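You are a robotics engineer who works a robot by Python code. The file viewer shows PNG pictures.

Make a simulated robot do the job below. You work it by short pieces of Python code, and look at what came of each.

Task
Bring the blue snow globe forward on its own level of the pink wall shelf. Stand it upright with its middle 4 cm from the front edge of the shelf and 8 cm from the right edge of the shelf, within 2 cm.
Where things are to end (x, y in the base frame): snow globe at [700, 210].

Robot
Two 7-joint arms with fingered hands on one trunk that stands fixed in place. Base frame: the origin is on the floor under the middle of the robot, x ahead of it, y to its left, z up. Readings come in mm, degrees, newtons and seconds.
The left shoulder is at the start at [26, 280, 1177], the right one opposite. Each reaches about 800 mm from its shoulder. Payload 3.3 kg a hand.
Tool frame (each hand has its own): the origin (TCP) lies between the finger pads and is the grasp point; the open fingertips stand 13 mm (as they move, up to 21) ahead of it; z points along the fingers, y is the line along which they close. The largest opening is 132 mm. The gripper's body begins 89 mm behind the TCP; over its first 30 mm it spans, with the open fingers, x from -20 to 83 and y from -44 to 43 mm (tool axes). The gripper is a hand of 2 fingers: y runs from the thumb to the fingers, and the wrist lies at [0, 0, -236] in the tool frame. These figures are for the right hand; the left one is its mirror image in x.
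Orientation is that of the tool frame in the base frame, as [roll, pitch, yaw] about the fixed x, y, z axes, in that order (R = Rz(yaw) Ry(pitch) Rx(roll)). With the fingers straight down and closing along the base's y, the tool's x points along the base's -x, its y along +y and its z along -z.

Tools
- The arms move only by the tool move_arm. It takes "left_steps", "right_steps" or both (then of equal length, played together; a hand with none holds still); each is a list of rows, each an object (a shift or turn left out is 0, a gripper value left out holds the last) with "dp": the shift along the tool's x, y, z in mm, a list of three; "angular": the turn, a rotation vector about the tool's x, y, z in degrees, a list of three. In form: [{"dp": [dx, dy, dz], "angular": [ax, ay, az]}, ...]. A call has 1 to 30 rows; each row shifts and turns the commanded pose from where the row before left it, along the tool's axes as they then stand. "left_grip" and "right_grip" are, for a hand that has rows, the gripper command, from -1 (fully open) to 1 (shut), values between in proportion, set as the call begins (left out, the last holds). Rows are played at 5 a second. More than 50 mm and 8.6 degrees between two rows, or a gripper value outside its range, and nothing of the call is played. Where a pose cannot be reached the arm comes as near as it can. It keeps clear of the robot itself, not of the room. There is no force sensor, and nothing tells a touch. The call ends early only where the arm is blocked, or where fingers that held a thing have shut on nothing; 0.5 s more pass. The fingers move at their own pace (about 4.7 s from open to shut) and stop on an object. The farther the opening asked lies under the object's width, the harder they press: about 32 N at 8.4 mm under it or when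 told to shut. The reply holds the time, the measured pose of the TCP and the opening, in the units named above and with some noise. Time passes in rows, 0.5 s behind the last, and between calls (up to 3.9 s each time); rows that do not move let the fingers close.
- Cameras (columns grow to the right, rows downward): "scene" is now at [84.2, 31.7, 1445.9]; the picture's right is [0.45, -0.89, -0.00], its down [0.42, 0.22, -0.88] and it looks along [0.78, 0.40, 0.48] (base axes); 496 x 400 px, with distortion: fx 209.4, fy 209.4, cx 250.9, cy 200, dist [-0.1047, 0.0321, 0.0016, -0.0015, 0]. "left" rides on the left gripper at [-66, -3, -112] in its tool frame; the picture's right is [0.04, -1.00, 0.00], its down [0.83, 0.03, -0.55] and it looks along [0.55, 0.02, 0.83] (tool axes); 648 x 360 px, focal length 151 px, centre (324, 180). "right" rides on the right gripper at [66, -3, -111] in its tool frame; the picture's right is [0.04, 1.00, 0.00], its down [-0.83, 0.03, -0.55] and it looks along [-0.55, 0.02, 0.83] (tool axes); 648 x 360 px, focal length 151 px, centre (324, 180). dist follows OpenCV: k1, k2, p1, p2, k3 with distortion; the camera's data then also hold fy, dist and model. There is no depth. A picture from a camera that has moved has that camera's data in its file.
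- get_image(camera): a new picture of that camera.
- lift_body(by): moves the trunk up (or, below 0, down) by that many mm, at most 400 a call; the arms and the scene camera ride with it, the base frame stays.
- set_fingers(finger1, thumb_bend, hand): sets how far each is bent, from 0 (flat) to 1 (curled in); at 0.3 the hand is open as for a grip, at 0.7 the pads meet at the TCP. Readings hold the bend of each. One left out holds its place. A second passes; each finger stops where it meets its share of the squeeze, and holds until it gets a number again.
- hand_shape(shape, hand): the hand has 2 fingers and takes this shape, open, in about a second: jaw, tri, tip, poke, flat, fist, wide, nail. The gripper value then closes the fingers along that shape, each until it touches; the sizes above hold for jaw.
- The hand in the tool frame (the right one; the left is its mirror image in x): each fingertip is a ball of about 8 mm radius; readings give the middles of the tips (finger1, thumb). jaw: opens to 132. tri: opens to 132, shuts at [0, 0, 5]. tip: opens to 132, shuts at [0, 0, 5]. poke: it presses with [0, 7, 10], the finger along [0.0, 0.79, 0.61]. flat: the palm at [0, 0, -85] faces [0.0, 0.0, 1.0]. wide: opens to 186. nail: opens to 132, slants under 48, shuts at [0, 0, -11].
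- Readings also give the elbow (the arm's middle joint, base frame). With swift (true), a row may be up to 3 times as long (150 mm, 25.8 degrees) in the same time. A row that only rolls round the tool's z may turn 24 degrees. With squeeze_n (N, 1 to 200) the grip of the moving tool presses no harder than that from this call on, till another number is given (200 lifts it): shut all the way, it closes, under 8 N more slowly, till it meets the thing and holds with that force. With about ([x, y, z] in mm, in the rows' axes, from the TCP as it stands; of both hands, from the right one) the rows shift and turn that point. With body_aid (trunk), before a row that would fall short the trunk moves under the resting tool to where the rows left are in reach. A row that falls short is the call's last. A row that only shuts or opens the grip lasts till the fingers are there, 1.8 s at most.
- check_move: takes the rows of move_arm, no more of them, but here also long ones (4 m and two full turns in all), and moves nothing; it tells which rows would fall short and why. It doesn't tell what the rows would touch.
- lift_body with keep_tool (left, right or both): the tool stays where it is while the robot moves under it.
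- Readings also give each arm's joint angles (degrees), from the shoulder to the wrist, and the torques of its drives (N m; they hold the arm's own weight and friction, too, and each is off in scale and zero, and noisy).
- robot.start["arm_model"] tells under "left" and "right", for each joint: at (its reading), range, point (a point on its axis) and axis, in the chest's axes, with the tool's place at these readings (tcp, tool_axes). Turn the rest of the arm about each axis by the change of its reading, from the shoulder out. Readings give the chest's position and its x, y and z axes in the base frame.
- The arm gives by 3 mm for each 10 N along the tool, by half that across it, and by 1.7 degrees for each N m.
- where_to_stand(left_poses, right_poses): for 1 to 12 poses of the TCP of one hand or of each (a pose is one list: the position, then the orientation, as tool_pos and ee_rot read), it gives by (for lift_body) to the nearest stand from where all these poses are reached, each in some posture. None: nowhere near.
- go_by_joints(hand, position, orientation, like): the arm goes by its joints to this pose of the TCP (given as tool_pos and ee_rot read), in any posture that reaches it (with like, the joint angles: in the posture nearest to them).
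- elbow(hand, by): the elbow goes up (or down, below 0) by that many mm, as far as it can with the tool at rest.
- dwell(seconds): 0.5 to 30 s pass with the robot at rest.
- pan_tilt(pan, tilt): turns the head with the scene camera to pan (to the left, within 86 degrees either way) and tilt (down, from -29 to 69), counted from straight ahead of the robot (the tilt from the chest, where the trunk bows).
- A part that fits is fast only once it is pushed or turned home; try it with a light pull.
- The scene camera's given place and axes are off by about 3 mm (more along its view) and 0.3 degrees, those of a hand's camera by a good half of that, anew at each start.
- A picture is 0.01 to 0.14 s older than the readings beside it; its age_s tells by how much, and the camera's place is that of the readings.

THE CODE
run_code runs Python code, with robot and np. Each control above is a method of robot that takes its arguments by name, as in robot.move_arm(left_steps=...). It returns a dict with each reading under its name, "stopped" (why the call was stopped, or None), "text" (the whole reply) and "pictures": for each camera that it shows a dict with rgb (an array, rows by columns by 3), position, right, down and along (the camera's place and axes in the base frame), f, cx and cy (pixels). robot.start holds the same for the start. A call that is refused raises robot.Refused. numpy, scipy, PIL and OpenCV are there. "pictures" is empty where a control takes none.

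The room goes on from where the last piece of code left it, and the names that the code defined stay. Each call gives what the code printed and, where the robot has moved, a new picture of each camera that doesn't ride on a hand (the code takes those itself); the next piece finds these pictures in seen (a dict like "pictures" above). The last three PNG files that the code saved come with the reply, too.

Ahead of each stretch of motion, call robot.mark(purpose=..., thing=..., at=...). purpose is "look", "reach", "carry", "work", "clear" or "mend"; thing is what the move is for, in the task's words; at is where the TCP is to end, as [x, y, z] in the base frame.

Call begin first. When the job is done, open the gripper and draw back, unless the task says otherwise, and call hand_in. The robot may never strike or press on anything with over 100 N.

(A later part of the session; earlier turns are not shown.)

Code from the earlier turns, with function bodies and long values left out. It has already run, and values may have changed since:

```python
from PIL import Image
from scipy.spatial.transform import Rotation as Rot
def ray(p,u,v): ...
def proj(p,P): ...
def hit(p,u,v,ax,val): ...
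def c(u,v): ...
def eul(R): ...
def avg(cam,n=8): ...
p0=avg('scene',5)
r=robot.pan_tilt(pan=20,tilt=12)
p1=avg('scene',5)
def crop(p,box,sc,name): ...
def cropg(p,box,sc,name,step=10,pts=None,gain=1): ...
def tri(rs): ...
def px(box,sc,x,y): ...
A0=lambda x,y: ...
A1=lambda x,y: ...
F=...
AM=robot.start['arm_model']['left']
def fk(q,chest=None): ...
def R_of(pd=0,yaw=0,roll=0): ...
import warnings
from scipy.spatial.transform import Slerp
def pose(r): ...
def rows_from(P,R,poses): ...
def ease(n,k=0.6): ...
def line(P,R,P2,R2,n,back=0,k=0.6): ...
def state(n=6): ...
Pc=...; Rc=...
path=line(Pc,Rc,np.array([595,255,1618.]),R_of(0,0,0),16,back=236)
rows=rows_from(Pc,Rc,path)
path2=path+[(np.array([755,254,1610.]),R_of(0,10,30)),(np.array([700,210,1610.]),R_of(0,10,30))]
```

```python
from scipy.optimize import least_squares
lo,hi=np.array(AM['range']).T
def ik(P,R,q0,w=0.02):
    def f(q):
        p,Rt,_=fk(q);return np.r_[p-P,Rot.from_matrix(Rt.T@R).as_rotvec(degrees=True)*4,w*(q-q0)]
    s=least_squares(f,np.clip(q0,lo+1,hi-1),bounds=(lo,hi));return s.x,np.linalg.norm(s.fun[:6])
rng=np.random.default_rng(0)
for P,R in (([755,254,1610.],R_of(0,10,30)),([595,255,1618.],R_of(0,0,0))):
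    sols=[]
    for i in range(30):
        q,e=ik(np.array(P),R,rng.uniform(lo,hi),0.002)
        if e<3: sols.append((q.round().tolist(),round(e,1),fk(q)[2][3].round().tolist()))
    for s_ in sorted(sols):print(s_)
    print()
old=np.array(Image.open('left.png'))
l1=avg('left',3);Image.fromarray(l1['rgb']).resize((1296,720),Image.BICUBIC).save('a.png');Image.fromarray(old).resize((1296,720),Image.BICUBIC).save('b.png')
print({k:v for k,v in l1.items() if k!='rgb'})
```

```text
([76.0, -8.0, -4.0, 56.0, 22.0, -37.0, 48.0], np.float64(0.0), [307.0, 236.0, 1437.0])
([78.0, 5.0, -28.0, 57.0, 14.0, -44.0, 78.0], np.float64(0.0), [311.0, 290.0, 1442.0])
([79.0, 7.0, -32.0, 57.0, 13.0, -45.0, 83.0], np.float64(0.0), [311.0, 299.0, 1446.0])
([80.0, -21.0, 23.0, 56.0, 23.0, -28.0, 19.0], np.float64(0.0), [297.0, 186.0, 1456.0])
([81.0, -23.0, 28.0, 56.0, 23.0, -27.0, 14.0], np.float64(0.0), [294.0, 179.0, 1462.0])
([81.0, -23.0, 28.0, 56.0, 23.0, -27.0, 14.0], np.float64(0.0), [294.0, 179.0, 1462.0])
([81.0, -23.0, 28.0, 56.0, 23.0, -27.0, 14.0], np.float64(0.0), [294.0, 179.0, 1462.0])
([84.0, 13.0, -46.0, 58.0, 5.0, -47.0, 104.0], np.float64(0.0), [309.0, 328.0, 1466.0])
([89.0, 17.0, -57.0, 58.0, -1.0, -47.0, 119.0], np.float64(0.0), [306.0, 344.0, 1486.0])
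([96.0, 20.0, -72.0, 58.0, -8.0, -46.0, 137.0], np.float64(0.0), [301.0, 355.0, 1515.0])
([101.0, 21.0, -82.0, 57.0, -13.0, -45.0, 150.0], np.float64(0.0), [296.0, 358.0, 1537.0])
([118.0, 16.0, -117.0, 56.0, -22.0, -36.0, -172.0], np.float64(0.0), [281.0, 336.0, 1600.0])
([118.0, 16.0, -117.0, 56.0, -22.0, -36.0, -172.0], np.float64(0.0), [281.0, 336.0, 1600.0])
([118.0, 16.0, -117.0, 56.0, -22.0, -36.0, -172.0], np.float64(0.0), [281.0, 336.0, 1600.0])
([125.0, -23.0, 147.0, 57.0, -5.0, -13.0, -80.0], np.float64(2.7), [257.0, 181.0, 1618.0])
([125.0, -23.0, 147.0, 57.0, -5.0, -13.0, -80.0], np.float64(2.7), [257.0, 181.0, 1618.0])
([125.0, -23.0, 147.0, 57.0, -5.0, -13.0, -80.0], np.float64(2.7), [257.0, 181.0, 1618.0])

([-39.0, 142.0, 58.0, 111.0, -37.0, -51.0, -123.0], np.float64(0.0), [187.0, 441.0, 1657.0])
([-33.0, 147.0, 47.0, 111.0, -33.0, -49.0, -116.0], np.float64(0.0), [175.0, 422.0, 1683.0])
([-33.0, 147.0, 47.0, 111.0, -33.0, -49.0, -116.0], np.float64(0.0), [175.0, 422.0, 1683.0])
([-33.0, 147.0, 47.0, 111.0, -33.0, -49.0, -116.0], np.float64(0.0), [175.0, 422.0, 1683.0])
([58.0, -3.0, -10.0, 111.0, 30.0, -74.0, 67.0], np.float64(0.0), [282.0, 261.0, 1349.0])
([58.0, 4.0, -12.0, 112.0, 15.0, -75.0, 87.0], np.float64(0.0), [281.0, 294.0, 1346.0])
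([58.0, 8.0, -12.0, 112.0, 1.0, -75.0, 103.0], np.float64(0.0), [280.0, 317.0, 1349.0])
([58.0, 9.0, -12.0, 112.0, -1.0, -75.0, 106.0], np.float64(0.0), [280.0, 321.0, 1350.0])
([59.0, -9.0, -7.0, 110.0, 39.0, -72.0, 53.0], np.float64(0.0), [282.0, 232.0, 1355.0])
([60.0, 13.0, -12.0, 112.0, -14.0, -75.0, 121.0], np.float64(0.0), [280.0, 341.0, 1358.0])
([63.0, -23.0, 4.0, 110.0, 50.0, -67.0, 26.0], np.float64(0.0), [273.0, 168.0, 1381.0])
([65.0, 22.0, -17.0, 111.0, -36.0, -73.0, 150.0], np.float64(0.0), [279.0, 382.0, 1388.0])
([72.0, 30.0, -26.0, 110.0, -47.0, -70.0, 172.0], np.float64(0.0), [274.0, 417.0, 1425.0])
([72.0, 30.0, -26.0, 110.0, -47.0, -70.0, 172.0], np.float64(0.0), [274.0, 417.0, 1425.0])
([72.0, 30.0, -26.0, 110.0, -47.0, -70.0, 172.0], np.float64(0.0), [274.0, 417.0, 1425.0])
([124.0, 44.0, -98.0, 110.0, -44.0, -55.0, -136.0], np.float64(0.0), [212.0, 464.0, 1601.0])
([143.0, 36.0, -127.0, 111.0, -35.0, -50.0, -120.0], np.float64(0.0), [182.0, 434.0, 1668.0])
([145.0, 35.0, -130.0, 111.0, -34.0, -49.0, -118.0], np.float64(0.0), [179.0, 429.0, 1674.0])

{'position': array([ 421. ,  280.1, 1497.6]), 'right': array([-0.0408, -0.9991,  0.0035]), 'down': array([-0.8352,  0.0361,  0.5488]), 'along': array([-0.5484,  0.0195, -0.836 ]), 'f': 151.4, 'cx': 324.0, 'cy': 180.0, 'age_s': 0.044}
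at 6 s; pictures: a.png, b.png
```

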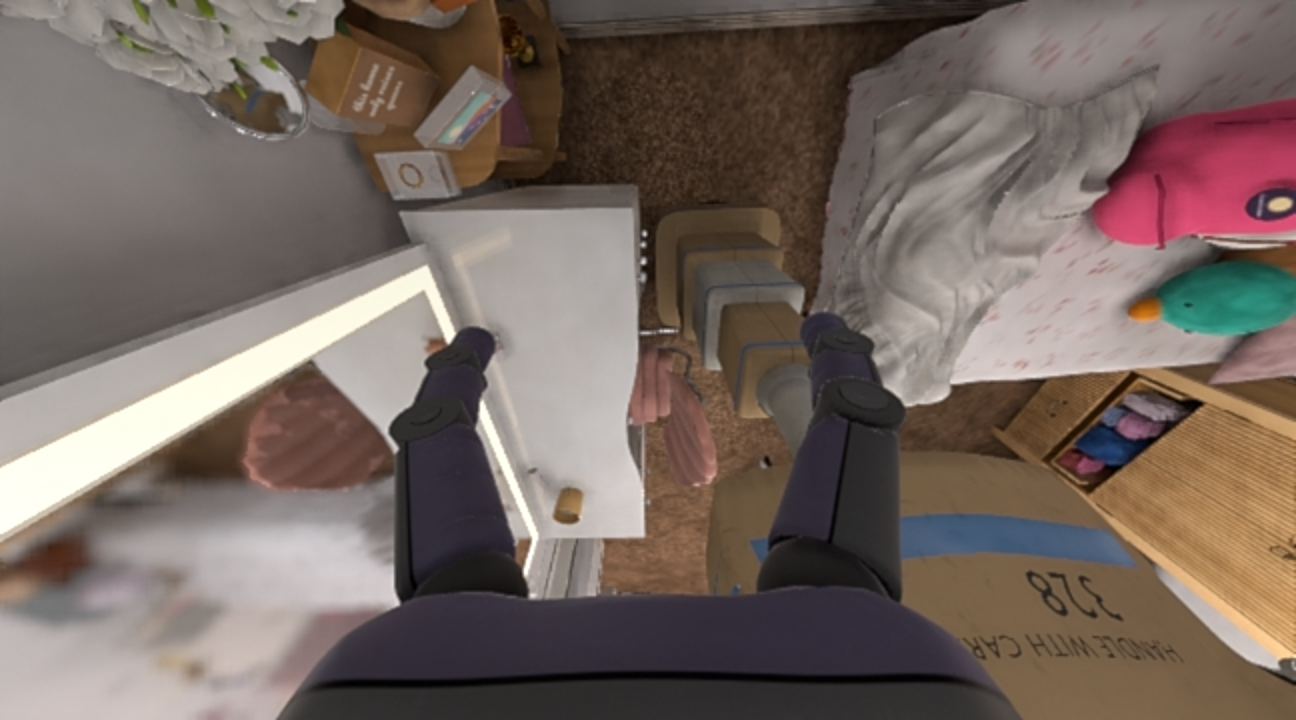

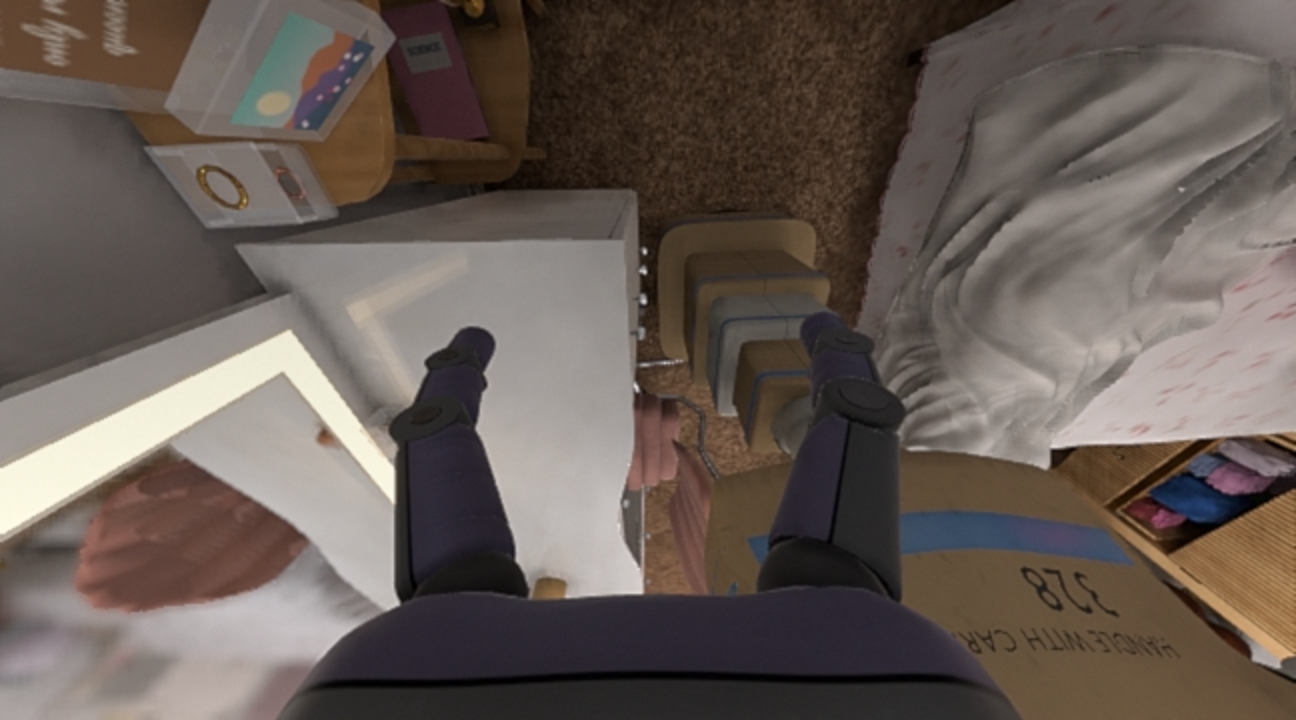

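```python
l0=dict(l1);l0['position']=l1['position']+np.array([1,-1,-300])
for a,b in (((428,266),(290,330)),((400,212),(237,245)),((424,243),(288,293))):
    print(tri([ray(l1,a[0]/2,a[1]/2),ray(l0,b[0]/2,b[1]/2)]))
q0=np.array(r['left_joint angles'])
for P in ([500,255,1600.],[560,255,1615.]):
  for like in ([58,4,-12,112,15,-75,87],[124,44,-98,110,-44,-55,-136]):
    q1,e=ik(np.array(P),R_of(0,0,0),np.array(like,float));print(P,q1.round(),e)
    for t in np.linspace(0,1,9):
        p_,R_,pts=fk(q0+(q1-q0)*t);print('  ',p_.round(),pts[3].round(),pts[5].round())
```

```text
(array([252.41559774, 761.26332695, 837.00380128]), [1.4, 1.4])
(array([354.11131681, 799.42585785, 796.68412191]), [0.7, 0.7])
(array([291.60611178, 774.18829365, 800.59142551]), [0.3, 0.3])
[500, 255, 1600.0] [ 53.  16. -17. 135.   8. -92. 105.] 0.01864126558747791
   [ 352.  281. 1388.] [ 188.  421. 1673.] [ 350.  282. 1624.]
   [ 420.  350. 1419.] [ 127.  489. 1654.] [ 325.  372. 1635.]
   [ 466.  407. 1457.] [  75.  539. 1603.] [ 295.  439. 1618.]
   [ 494.  448. 1495.] [  48.  567. 1529.] [ 276.  475. 1582.]
   [ 509.  471. 1528.] [  51.  570. 1448.] [ 273.  475. 1543.]
   [ 516.  471. 1551.] [  85.  546. 1375.] [ 284.  444. 1518.]
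   [ 521.  439. 1565.] [ 142.  499. 1327.] [ 295.  389. 1518.]
   [ 521.  367. 1579.] [ 207.  432. 1312.] [ 292.  322. 1543.]
   [ 500.  255. 1600.] [ 263.  352. 1330.] [ 264.  255. 1582.]
[500, 255, 1600.0] [ 142.   39. -109.  135.  -81.  -55.  -83.] 0.05486424110478964
   [ 352.  281. 1388.] [ 188.  421. 1673.] [ 350.  282. 1624.]
   [ 364.  425. 1430.] [  96.  481. 1677.] [ 299.  398. 1655.]
   [ 343.  523. 1423.] [  28.  529. 1632.] [ 243.  483. 1634.]
   [ 345.  552. 1380.] [   6.  560. 1561.] [ 221.  519. 1578.]
   [ 389.  519. 1346.] [  35.  572. 1500.] [ 241.  500. 1530.]
   [ 451.  445. 1358.] [  98.  562. 1478.] [ 277.  438. 1517.]
   [ 499.  362. 1416.] [ 162.  535. 1508.] [ 295.  360. 1535.]
   [ 515.  294. 1501.] [ 194.  492. 1580.] [ 287.  292. 1561.]
   [ 500.  255. 1600.] [ 177.  441. 1666.] [ 264.  255. 1582.]
[560, 255, 1615.0] [ 57.  10. -16. 120.  17. -81.  92.] 0.007497755305057344
   [ 352.  281. 1388.] [ 188.  421. 1673.] [ 350.  282. 1624.]
   [ 425.  347. 1428.] [ 124.  491. 1652.] [ 327.  379. 1641.]
   [ 475.  410. 1477.] [  72.  543. 1597.] [ 298.  455. 1628.]
   [ 503.  465. 1522.] [  46.  569. 1518.] [ 280.  500. 1590.]
   [ 519.  505. 1553.] [  54.  567. 1433.] [ 283.  508. 1547.]
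   [ 533.  515. 1565.] [  95.  538. 1361.] [ 304.  480. 1517.]
   [ 553.  482. 1569.] [ 158.  483. 1318.] [ 331.  421. 1516.]
   [ 571.  394. 1582.] [ 225.  408. 1312.] [ 343.  342. 1546.]
   [ 560.  255. 1615.] [ 276.  321. 1342.] [ 324.  255. 1597.]
[560, 255, 1615.0] [ 127.   45.  -96.  118.  -58.  -56. -122.] 0.012809068276531724
   [ 352.  281. 1388.] [ 188.  421. 1673.] [ 350.  282. 1624.]
   [ 383.  411. 1434.] [ 104.  477. 1678.] [ 308.  392. 1658.]
   [ 379.  512. 1445.] [  37.  524. 1639.] [ 259.  481. 1646.]
   [ 385.  562. 1419.] [   8.  556. 1575.] [ 235.  529. 1599.]
   [ 425.  553. 1391.] [  25.  571. 1512.] [ 251.  528. 1549.]
   [ 488.  495. 1395.] [  77.  567. 1477.] [ 292.  482. 1526.]
   [ 543.  409. 1442.] [ 141.  547. 1485.] [ 327.  407. 1538.]
   [ 569.  322. 1521.] [ 190.  512. 1535.] [ 337.  323. 1568.]
   [ 560.  255. 1615.] [ 202.  467. 1611.] [ 324.  255. 1597.]
at 6 s; pictures: none, as the robot has not moved
```

```python
robot.mark(purpose='reach',thing='blue snow globe',at=[500,255,1605])
try:
    r=robot.go_by_joints(hand='left',position=[500,255,1605],orientation=eul(R_of(2,0,0)),like=[53,10,-12,135,8,-92,95])
    print(r['text'])
except robot.Refused as ex: print('refused',ex)
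l2=avg('left',4);Image.fromarray(l2['rgb']).resize((1296,720),Image.BICUBIC).save('a.png')
```

```text
clock: 11.7
left_tool_pos: [500.5, 255.2, 1605.1]
left_ee_rot: [-170.3, 87.9, -170.5]
left_opening: 132.0
left_shape: jaw
left_bend: [0.3, 0.3]
left_fingertips: [[0.4, 73.6, 4.4], [0.2, -74.8, 4.2]]
left_joint angles: [149.7, 39.9, -110.2, 131.7, -74.5, -41.7, -89.8]
left_joint torques: [8.27, -3.3, 4.14, -5.18, -0.13, -0.94, -0.02]
left_elbow: [149.4, 446.2, 1677.9]
right_tool_pos: [358.2, -280.4, 1384.5]
right_ee_rot: [-180.0, -0.1, 180.0]
right_opening: 132.0
right_shape: jaw
right_bend: [0.3, 0.3]
right_fingertips: [[-0.4, 74.1, 4.7], [0.1, -73.9, 5.3]]
right_joint angles: [142.5, 32.6, -119.2, 104.2, -83.0, 41.7, 62.7]
right_joint torques: [14.76, -1.46, 3.22, -4.33, 0.02, -0.28, -0.01]
right_elbow: [187.2, -414.9, 1673.8]
trunk travel left (down, up): [-758.0, 3.0]
chest position: [3.9, 0.1, 1477.7]
chest axes: [[1.0, 0.0, -0.0024], [0.0, 1.0, -0.0001], [0.0024, 0.0001, 1.0]]
head pan, tilt: [20.0, 11.9]
at 12 s; pictures: scene, a.png
```

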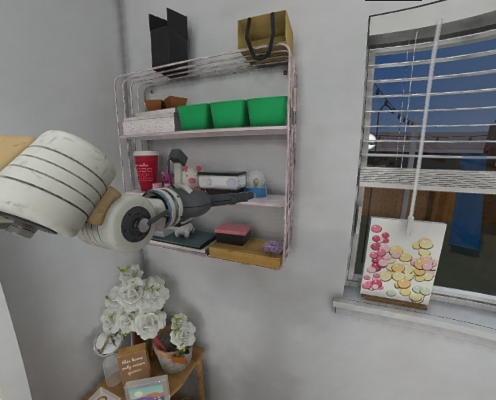

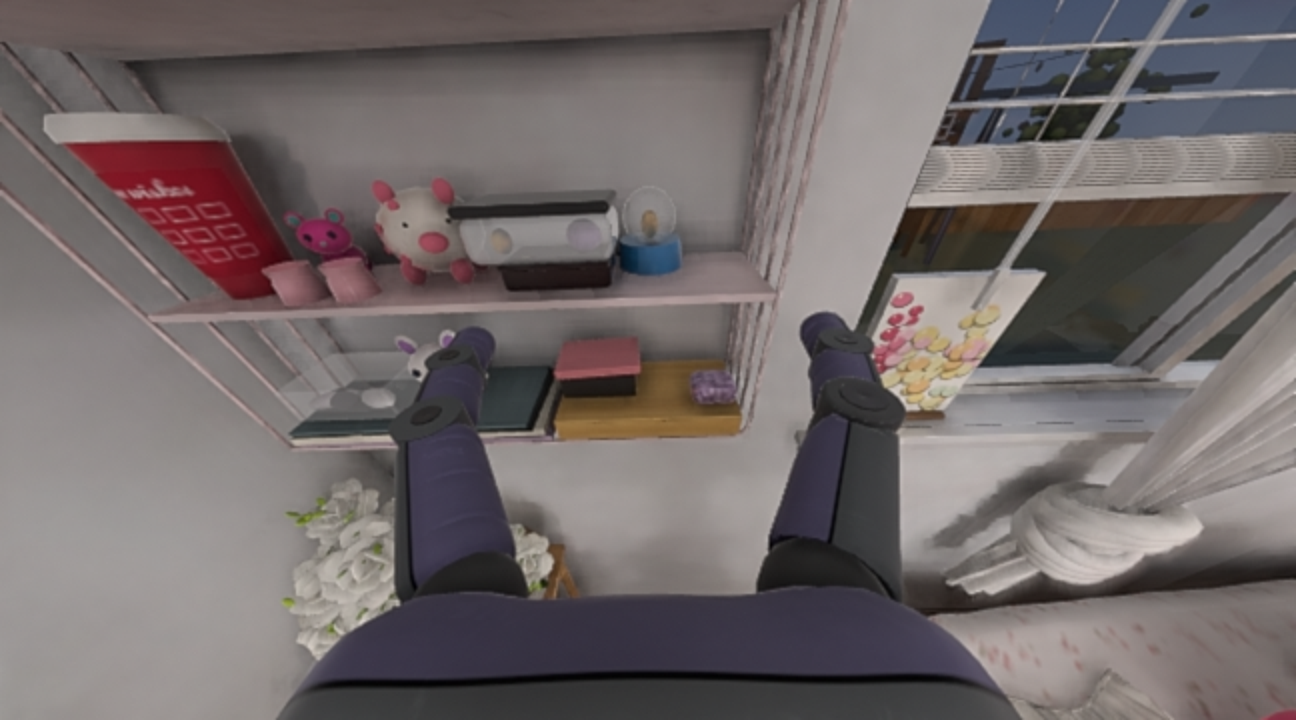

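```python
Pc,Rc=np.array([500,255,1605.]),R_of(2,0,0)
for pd,yaw,roll in ((0,0,0),(0,0,35),(0,10,35),(0,15,35),(0,0,50),(0,10,50),(5,0,40),(-5,15,35)):
    path=line(Pc,Rc,np.array([640,250,1612.]),R_of(pd,yaw,roll),6)+line(np.array([640,250,1612.]),R_of(pd,yaw,roll),np.array([758,254,1609.]),R_of(pd,yaw,roll),6)
    print(pd,yaw,roll,robot.check_move(left_steps=rows_from(Pc,Rc,path))['text'])
l2=avg('left',8)
cropg(l2,(280,80,400,160),11,'a.png')
p2=avg('scene',6)
cropg(p2,(100,140,270,260),8,'b.png',gain=1.4)
```

```text
0 0 0 every row is in reach
left fingertips at the last pose, as now bent (base frame): [[763.0, 328.0, 1609.0], [763.0, 179.0, 1609.0]]
0 0 35 every row is in reach
left fingertips at the last pose, as now bent (base frame): [[763.0, 315.0, 1652.0], [763.0, 193.0, 1566.0]]
0 10 35 every row is in reach
left fingertips at the last pose, as now bent (base frame): [[752.0, 315.0, 1652.0], [774.0, 194.0, 1566.0]]
0 15 35 every row is in reach
left fingertips at the last pose, as now bent (base frame): [[747.0, 314.0, 1651.0], [779.0, 196.0, 1566.0]]
0 0 50 every row is in reach
left fingertips at the last pose, as now bent (base frame): [[763.0, 302.0, 1665.0], [763.0, 206.0, 1551.0]]
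0 10 50 every row is in reach
left fingertips at the last pose, as now bent (base frame): [[755.0, 302.0, 1666.0], [771.0, 207.0, 1552.0]]
5 0 40 every row is in reach
left fingertips at the last pose, as now bent (base frame): [[767.0, 311.0, 1656.0], [759.0, 197.0, 1560.0]]
-5 15 35 every row is in reach
left fingertips at the last pose, as now bent (base frame): [[743.0, 313.0, 1652.0], [782.0, 197.0, 1566.0]]
at 12 s; pictures: scene, a.png, b.png
```

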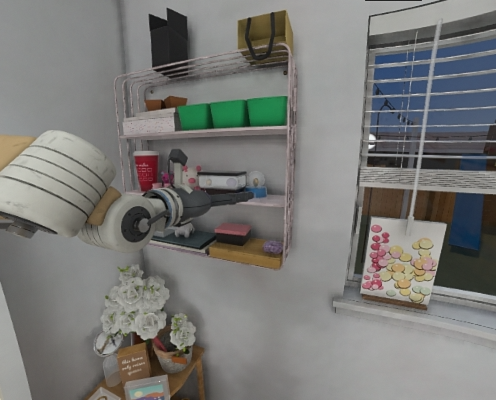

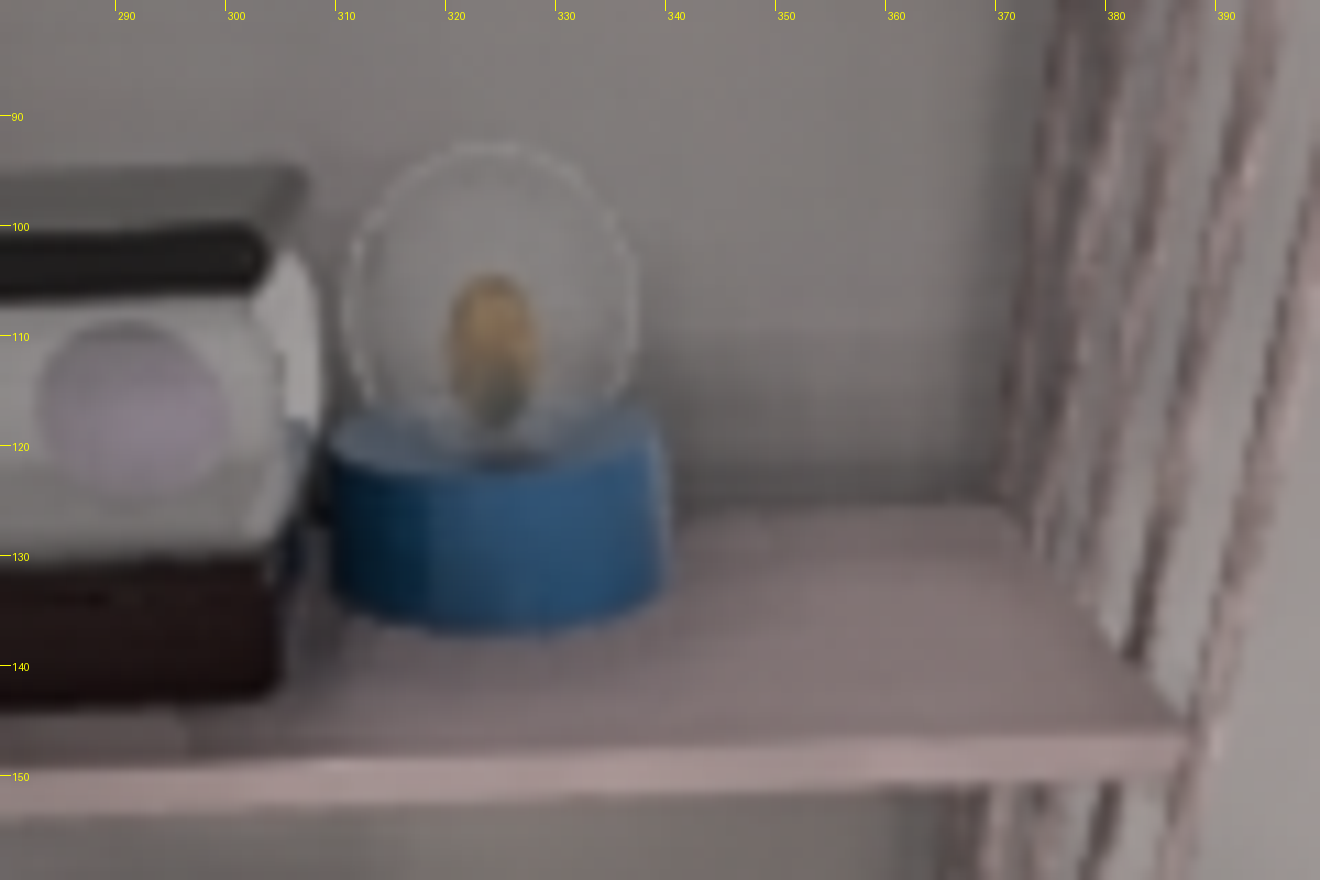

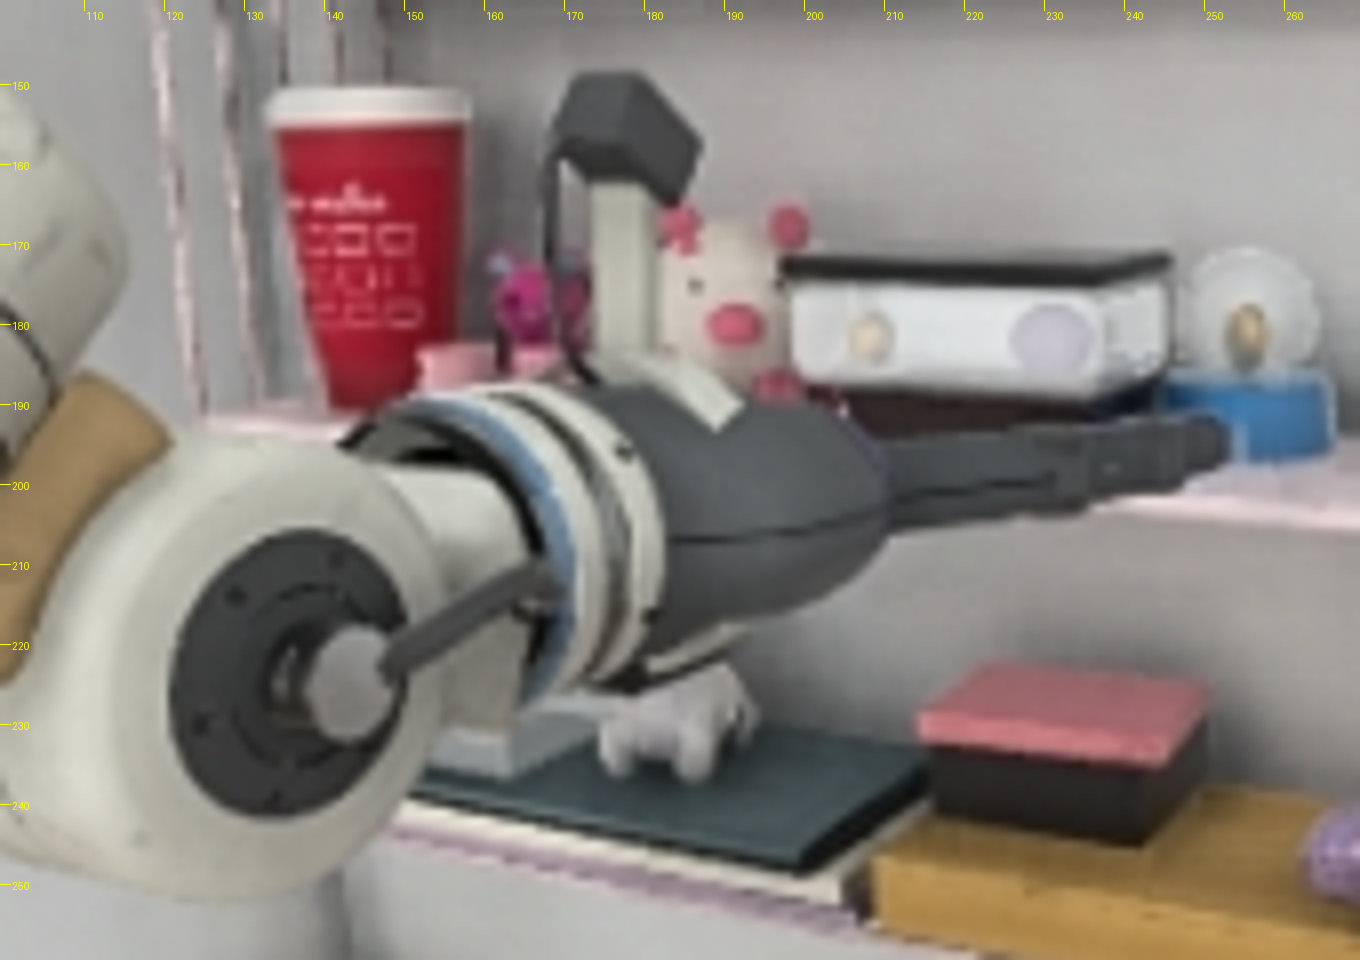

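```python
A2=lambda x,y:ray(l2,*px((280,80),11,x,y))
G=dict(fig=(494,348),sph=(490,298),lidFR=(266,226),lidBR=(308,165),purple=(133,408),shelfFRbot=(1190,778),darkFRtop=(275,555))
for k,v in G.items():
    P,e=tri([A0(*F[k][0]),A1(*F[k][1]),A2(*v)]);print(k,P.round(1),e)
H=lambda x,y,ax,val:hit(l2,*px((280,80),11,x,y),ax,val).round(1)
print('sphere',[H(x,y,0,757) for x,y in((340,300),(641,295),(485,141))])
print('base',[H(x,y,0,757) for x,y in((328,440),(668,430),(335,585),(668,572))])
print('base front',[H(x,y,0,723) for x,y in((500,472),(505,635))])
print('shelf',[H(x,y,2,1554) for x,y in((0,768),(600,750),(1190,733),(1005,505),(700,515),(505,635),(280,700))])
print('box side',[H(x,y,0,xx) for x,y,xx in((322,380,762),(285,400,697),(266,260,685),(308,175,770))])
# finger in tool frame
def tool_hit(p,P,R,u,v,xv):
    o,d=ray(p,u,v);o=R.T@(o-P);d=R.T@d;return (o+d*(xv-o[0])/d[0]).round(1)
P_,R_=pose(r)
for n,(u,v,xv) in dict(tipL=(474,346,0),j3L=(450,357,-9),j2L=(427,415,-11),j1L=(465,590,-11),tipR=(822,333,0),j3R=(846,339,-9),j2R=(866,398,-11),j1R=(828,578,-11)).items():
    print(n,tool_hit(l2,P_,R_,u/2-.25,v/2-.25,xv))
```

```text
fig [ 757.5  254.8 1602.4] [0.3, 0.5, 0.7]
sph [ 760.4  255.7 1610.3] [0.6, 1.2, 1.7]
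lidFR [ 684.1  291.2 1635.1] [2.5, 1.1, 2.0]
lidBR [ 767.5  291.7 1634.8] [1.5, 0.5, 2.0]
purple [ 710.8  321.7 1603.6] [0.6, 0.9, 1.4]
shelfFRbot [ 660.1  136.5 1547.1] [1.7, 1.5, 1.8]
darkFRtop [ 689.5  296.3 1582.7] [1.0, 1.2, 1.7]
sphere [array([ 757. ,  285.2, 1613.3]), array([ 757. ,  224.6, 1612. ]), array([ 757.,  255., 1640.])]
base [array([ 757. ,  290. , 1586.5]), array([ 757. ,  218.5, 1585.9]), array([ 757. ,  291.3, 1555.8]), array([ 757. ,  217.7, 1556. ])]
base front [array([ 723. ,  254.1, 1587.6]), array([ 723. ,  254.1, 1555.3])]
shelf [array([ 668.3,  345.3, 1554. ]), array([ 667. ,  237.9, 1554. ]), array([ 665.5,  134.3, 1554. ]), array([ 804.3,  131.3, 1554. ]), array([ 805.3,  205.4, 1554. ]), array([ 726.7,  254.1, 1554. ]), array([ 695.7,  297.7, 1554. ])]
box side [array([ 762. ,  290.7, 1597.3]), array([ 697. ,  291.1, 1607.9]), array([ 685. ,  290.4, 1631.7]), array([ 770. ,  290.7, 1634.1])]
tipL [ 0.  79.4  3.5]
j3L [ -9.   73.6 -19.9]
j2L [-11.   60.9 -52.8]
j1L [-11.   29.6 -93.3]
tipR [  0.  -74.6   3.9]
j3R [ -9.  -70.9 -17.1]
j2R [-11.  -57.1 -51.4]
j1R [-11.  -27.  -92.5]
at 12 s; pictures: none, as the robot has not moved
```

```python
Rg=R_of(0,15,36)
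Ppre=np.array([660,223,1618.])
path=line(Pc,Rc,Ppre,Rg,11)
rows=rows_from(Pc,Rc,path)
ck=robot.check_move(left_steps=rows)['text'];print(ck)
if ck.startswith('every'):
    robot.mark(purpose='reach',thing='blue snow globe',at=Ppre.tolist())
    r=robot.move_arm(left_steps=rows,left_grip=1-2*72/132);print(r['text'])
    Pc,Rc=Ppre,Rg
    l3=avg('left',8);Image.fromarray(l3['rgb']).resize((1296,720),Image.BICUBIC).save('a.png')
    cropg(l3,(230,70,430,310),5,'b.png',gain=1.5)
    p3=avg('scene',6);cropg(p3,(190,145,300,225),12,'c.png',gain=1.4)
```

```text
every row is in reach
left fingertips at the last pose, as now bent (base frame): [[649.0, 282.0, 1662.0], [680.0, 166.0, 1574.0]]
clock: 14.9
left_tool_pos: [659.4, 222.5, 1617.3]
left_ee_rot: [90.4, 53.9, 105.2]
left_opening: 71.8
left_shape: jaw
left_bend: [0.48, 0.48]
left_fingertips: [[0.1, 43.6, 6.4], [-0.9, -44.8, 3.2]]
left_joint angles: [135.2, 9.6, -122.5, 79.2, -59.8, -40.8, -138.0]
left_joint torques: [13.93, 1.19, 3.44, -5.02, 0.28, -1.04, -0.02]
left_elbow: [236.7, 304.6, 1670.8]
right_tool_pos: [357.0, -280.7, 1383.8]
right_ee_rot: [-180.0, -0.1, 180.0]
right_opening: 132.0
right_shape: jaw
right_bend: [0.3, 0.3]
right_fingertips: [[-0.4, 74.1, 4.7], [0.1, -73.9, 5.3]]
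right_joint angles: [142.6, 32.8, -119.1, 104.5, -83.1, 41.7, 62.9]
right_joint torques: [14.86, -1.7, 3.22, -4.3, 0.02, -0.27, 0.03]
right_elbow: [190.7, -417.3, 1674.7]
left joints allow a turn about the tool's z of: [50.0, -360.0]
trunk travel left (down, up): [-758.0, 3.0]
chest position: [5.7, -1.3, 1477.1]
chest axes: [[1.0, 0.0, -0.0033], [0.0, 1.0, 0.0006], [0.0033, -0.0006, 1.0]]
head pan, tilt: [20.0, 11.9]
at 15 s; pictures: scene, a.png, b.png, c.png
```

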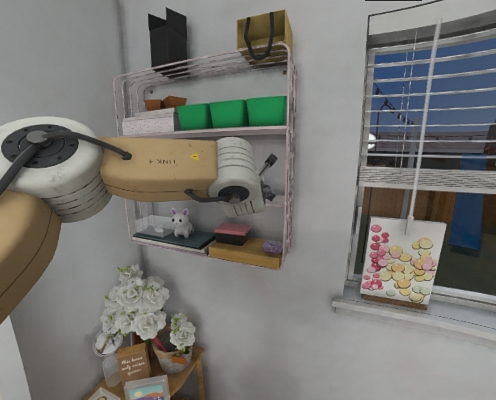

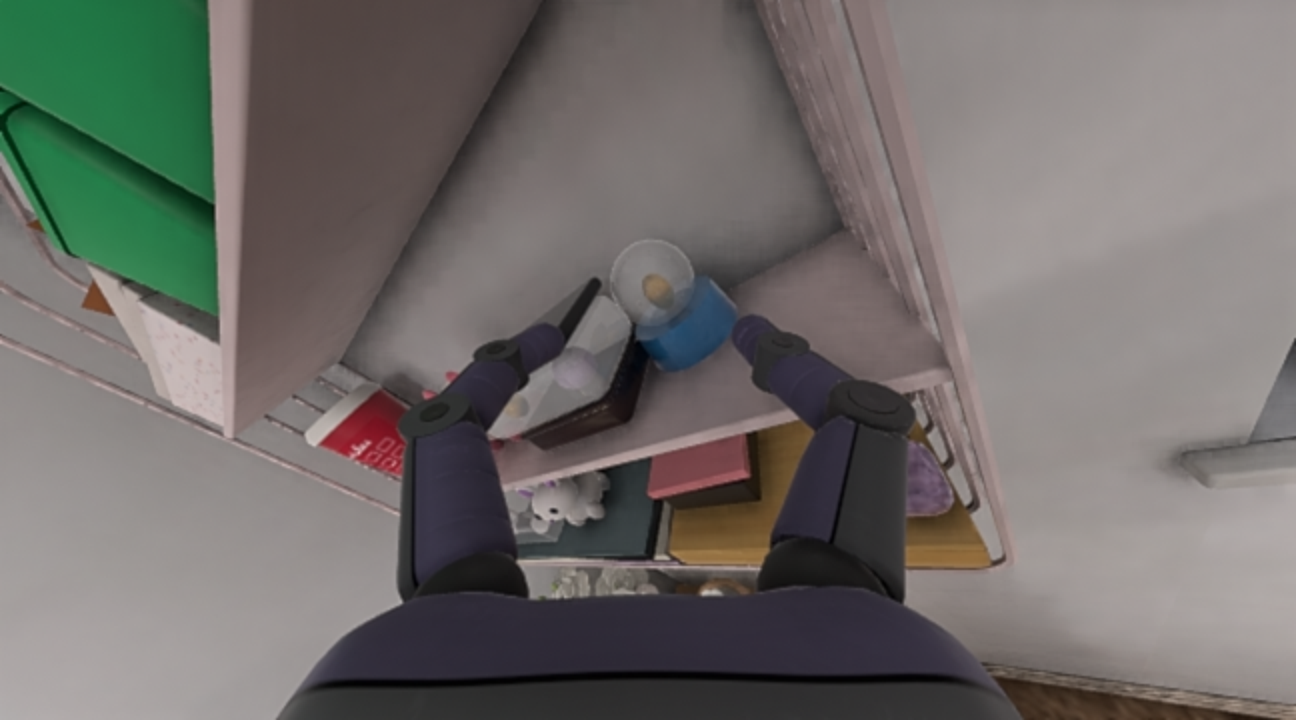

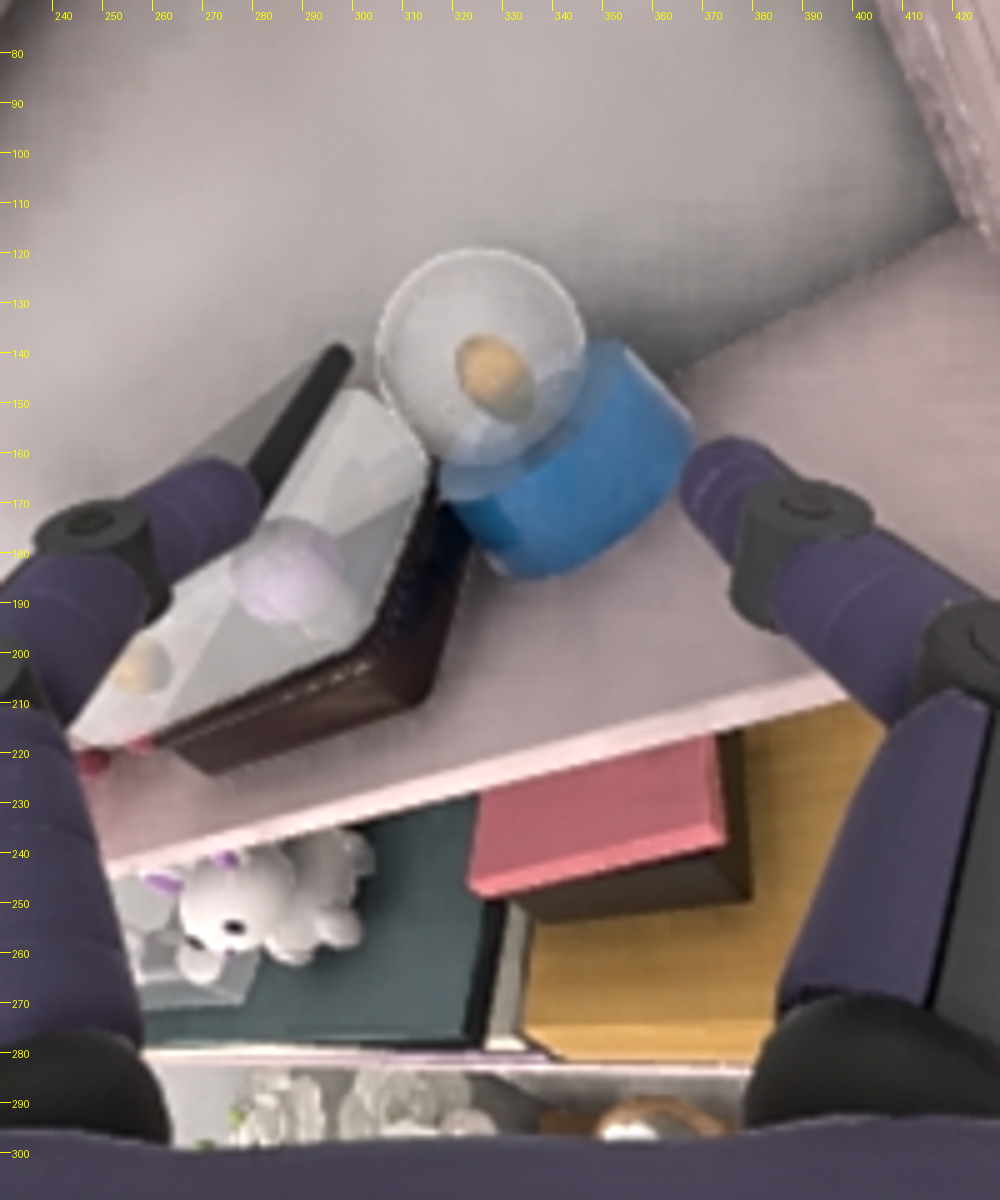

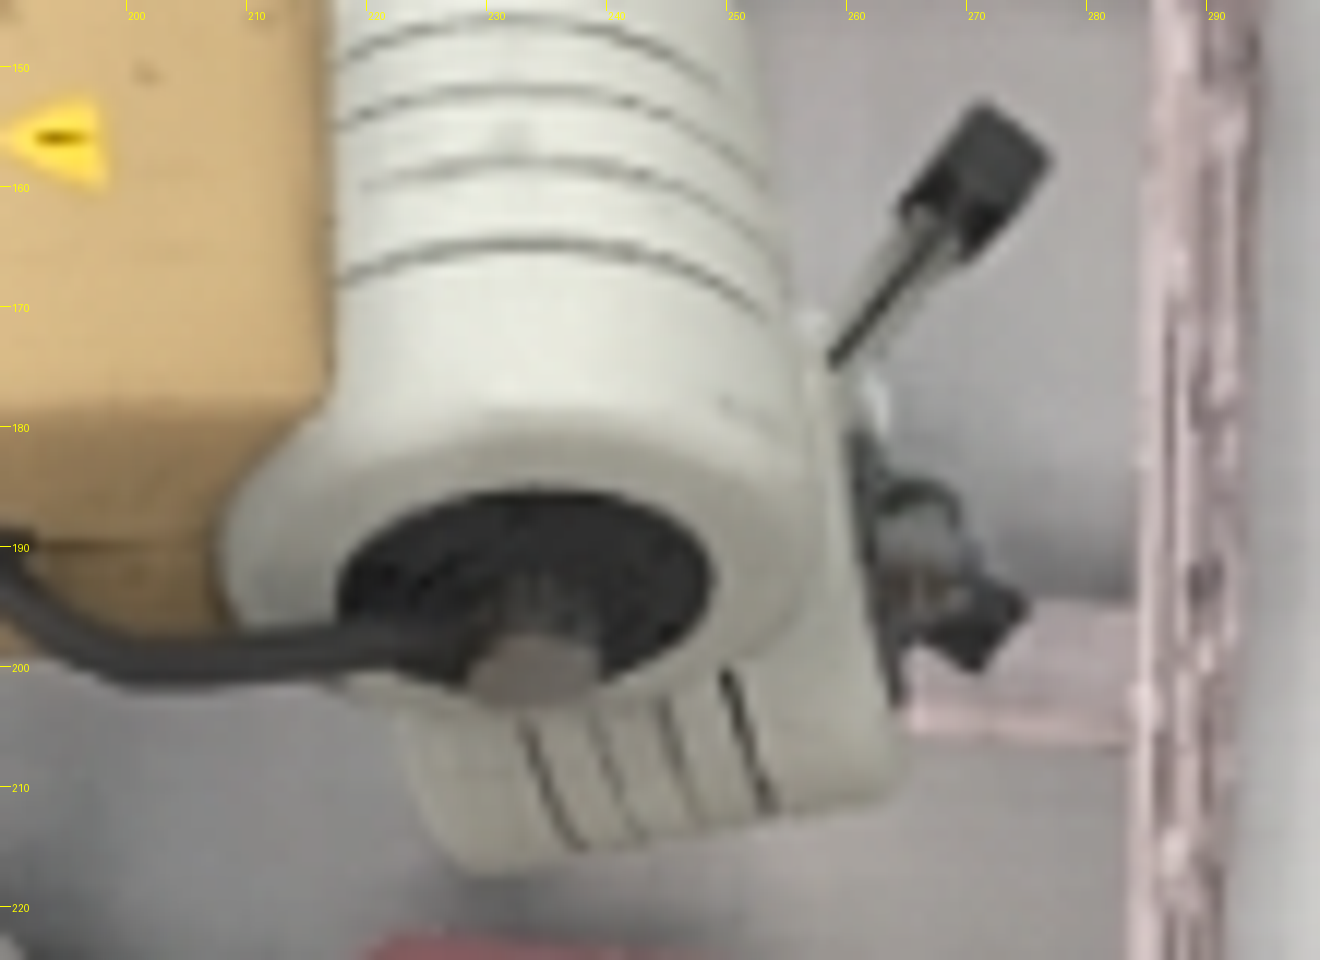

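```python
A3=lambda x,y:ray(l3,*px((230,70),5,x,y))
out3=[(478,246),(376,352),(586,350),(405,277),(555,277),(400,425),(480,467),(560,425)]
out2=[(340,300),(641,295),(485,141),(380,192),(592,186),(372,405)]
rs=[A3(*a) for a in out3]+[A2(*a) for a in out2]
s=least_squares(lambda x:[np.linalg.norm(np.cross(x[:3]-o,d))-x[3] for o,d in rs],[758,255,1610,30]);print(s.x.round(1),s.fun.round(1))
print('fig',tri([A3(495,377),A2(494,348)]),tri([A3(495,377),A2(494,348),A0(*F['fig'][0]),A1(*F['fig'][1])]))
print('lidBR',tri([A3(340,341),A2(308,165)]),'purple',tri([A3(287,570),A2(133,408)]))
P_,R_=pose(r)
for n,(u,v,xv) in dict(tipL=(218,502,0),j3L=(90,522,-9),tipR=(728,482,0),j3R=(808,505,-9)).items():
    print(n,tool_hit(l3,P_,R_,*px((230,70),5,u,v),xv))
def model_pts(p,C,rs_=30,rb=36,z0=1555,z1=1586.5):
    a=np.linspace(0,2*np.pi,40,endpoint=False);C=np.array(C,float)
    d=C-p['position'];L=np.linalg.norm(d);d/=L;e1=np.cross(d,[0,0,1]);e1/=np.linalg.norm(e1);e2=np.cross(d,e1)
    rr=rs_/np.sqrt(1-(rs_/L)**2)
    pts=[C+rr*(np.cos(t)*e1+np.sin(t)*e2) for t in a]+[[C[0]+rb*np.cos(t),C[1]+rb*np.sin(t),z] for t in a for z in(z0,z1)]
    pts+=[[x,290.7,1635] for x in np.linspace(685,770,12)]+[[664,y,1555] for y in np.linspace(133,400,30)]
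    return proj(p,pts)
cropg(l3,(265,105,385,215),10,'a.png',pts=model_pts(l3,s.x[:3],s.x[3]),gain=1.4)
cropg(l2,(280,80,400,160),10,'b.png',pts=model_pts(l2,s.x[:3],s.x[3]),gain=1.4)
```

```text
[ 757.8  254.6 1608.3   30.5] [-0.6 -1.   0.2 -0.4 -0.1 -0.5  1.   0.1  0.4 -0.3  0.9  1.2  0.2 -1. ]
fig (array([ 756.66294037,  254.17868781, 1602.19971209]), [1.1, 1.1]) (array([ 756.60343555,  254.44717044, 1602.12976405]), [1.1, 1.1, 0.4, 0.2])
lidBR (array([ 762.27046131,  289.66032608, 1635.76772866]), [0.9, 0.9]) purple (array([ 705.70076893,  319.17250378, 1604.17051504]), [1.5, 1.5])
tipL [ 0.  45.5  4.4]
j3L [ -9.   56.4 -16.4]
tipR [  0.  -43.2   5.1]
j3R [ -9.  -46.4 -18.6]
at 15 s; pictures: a.png, b.png
```

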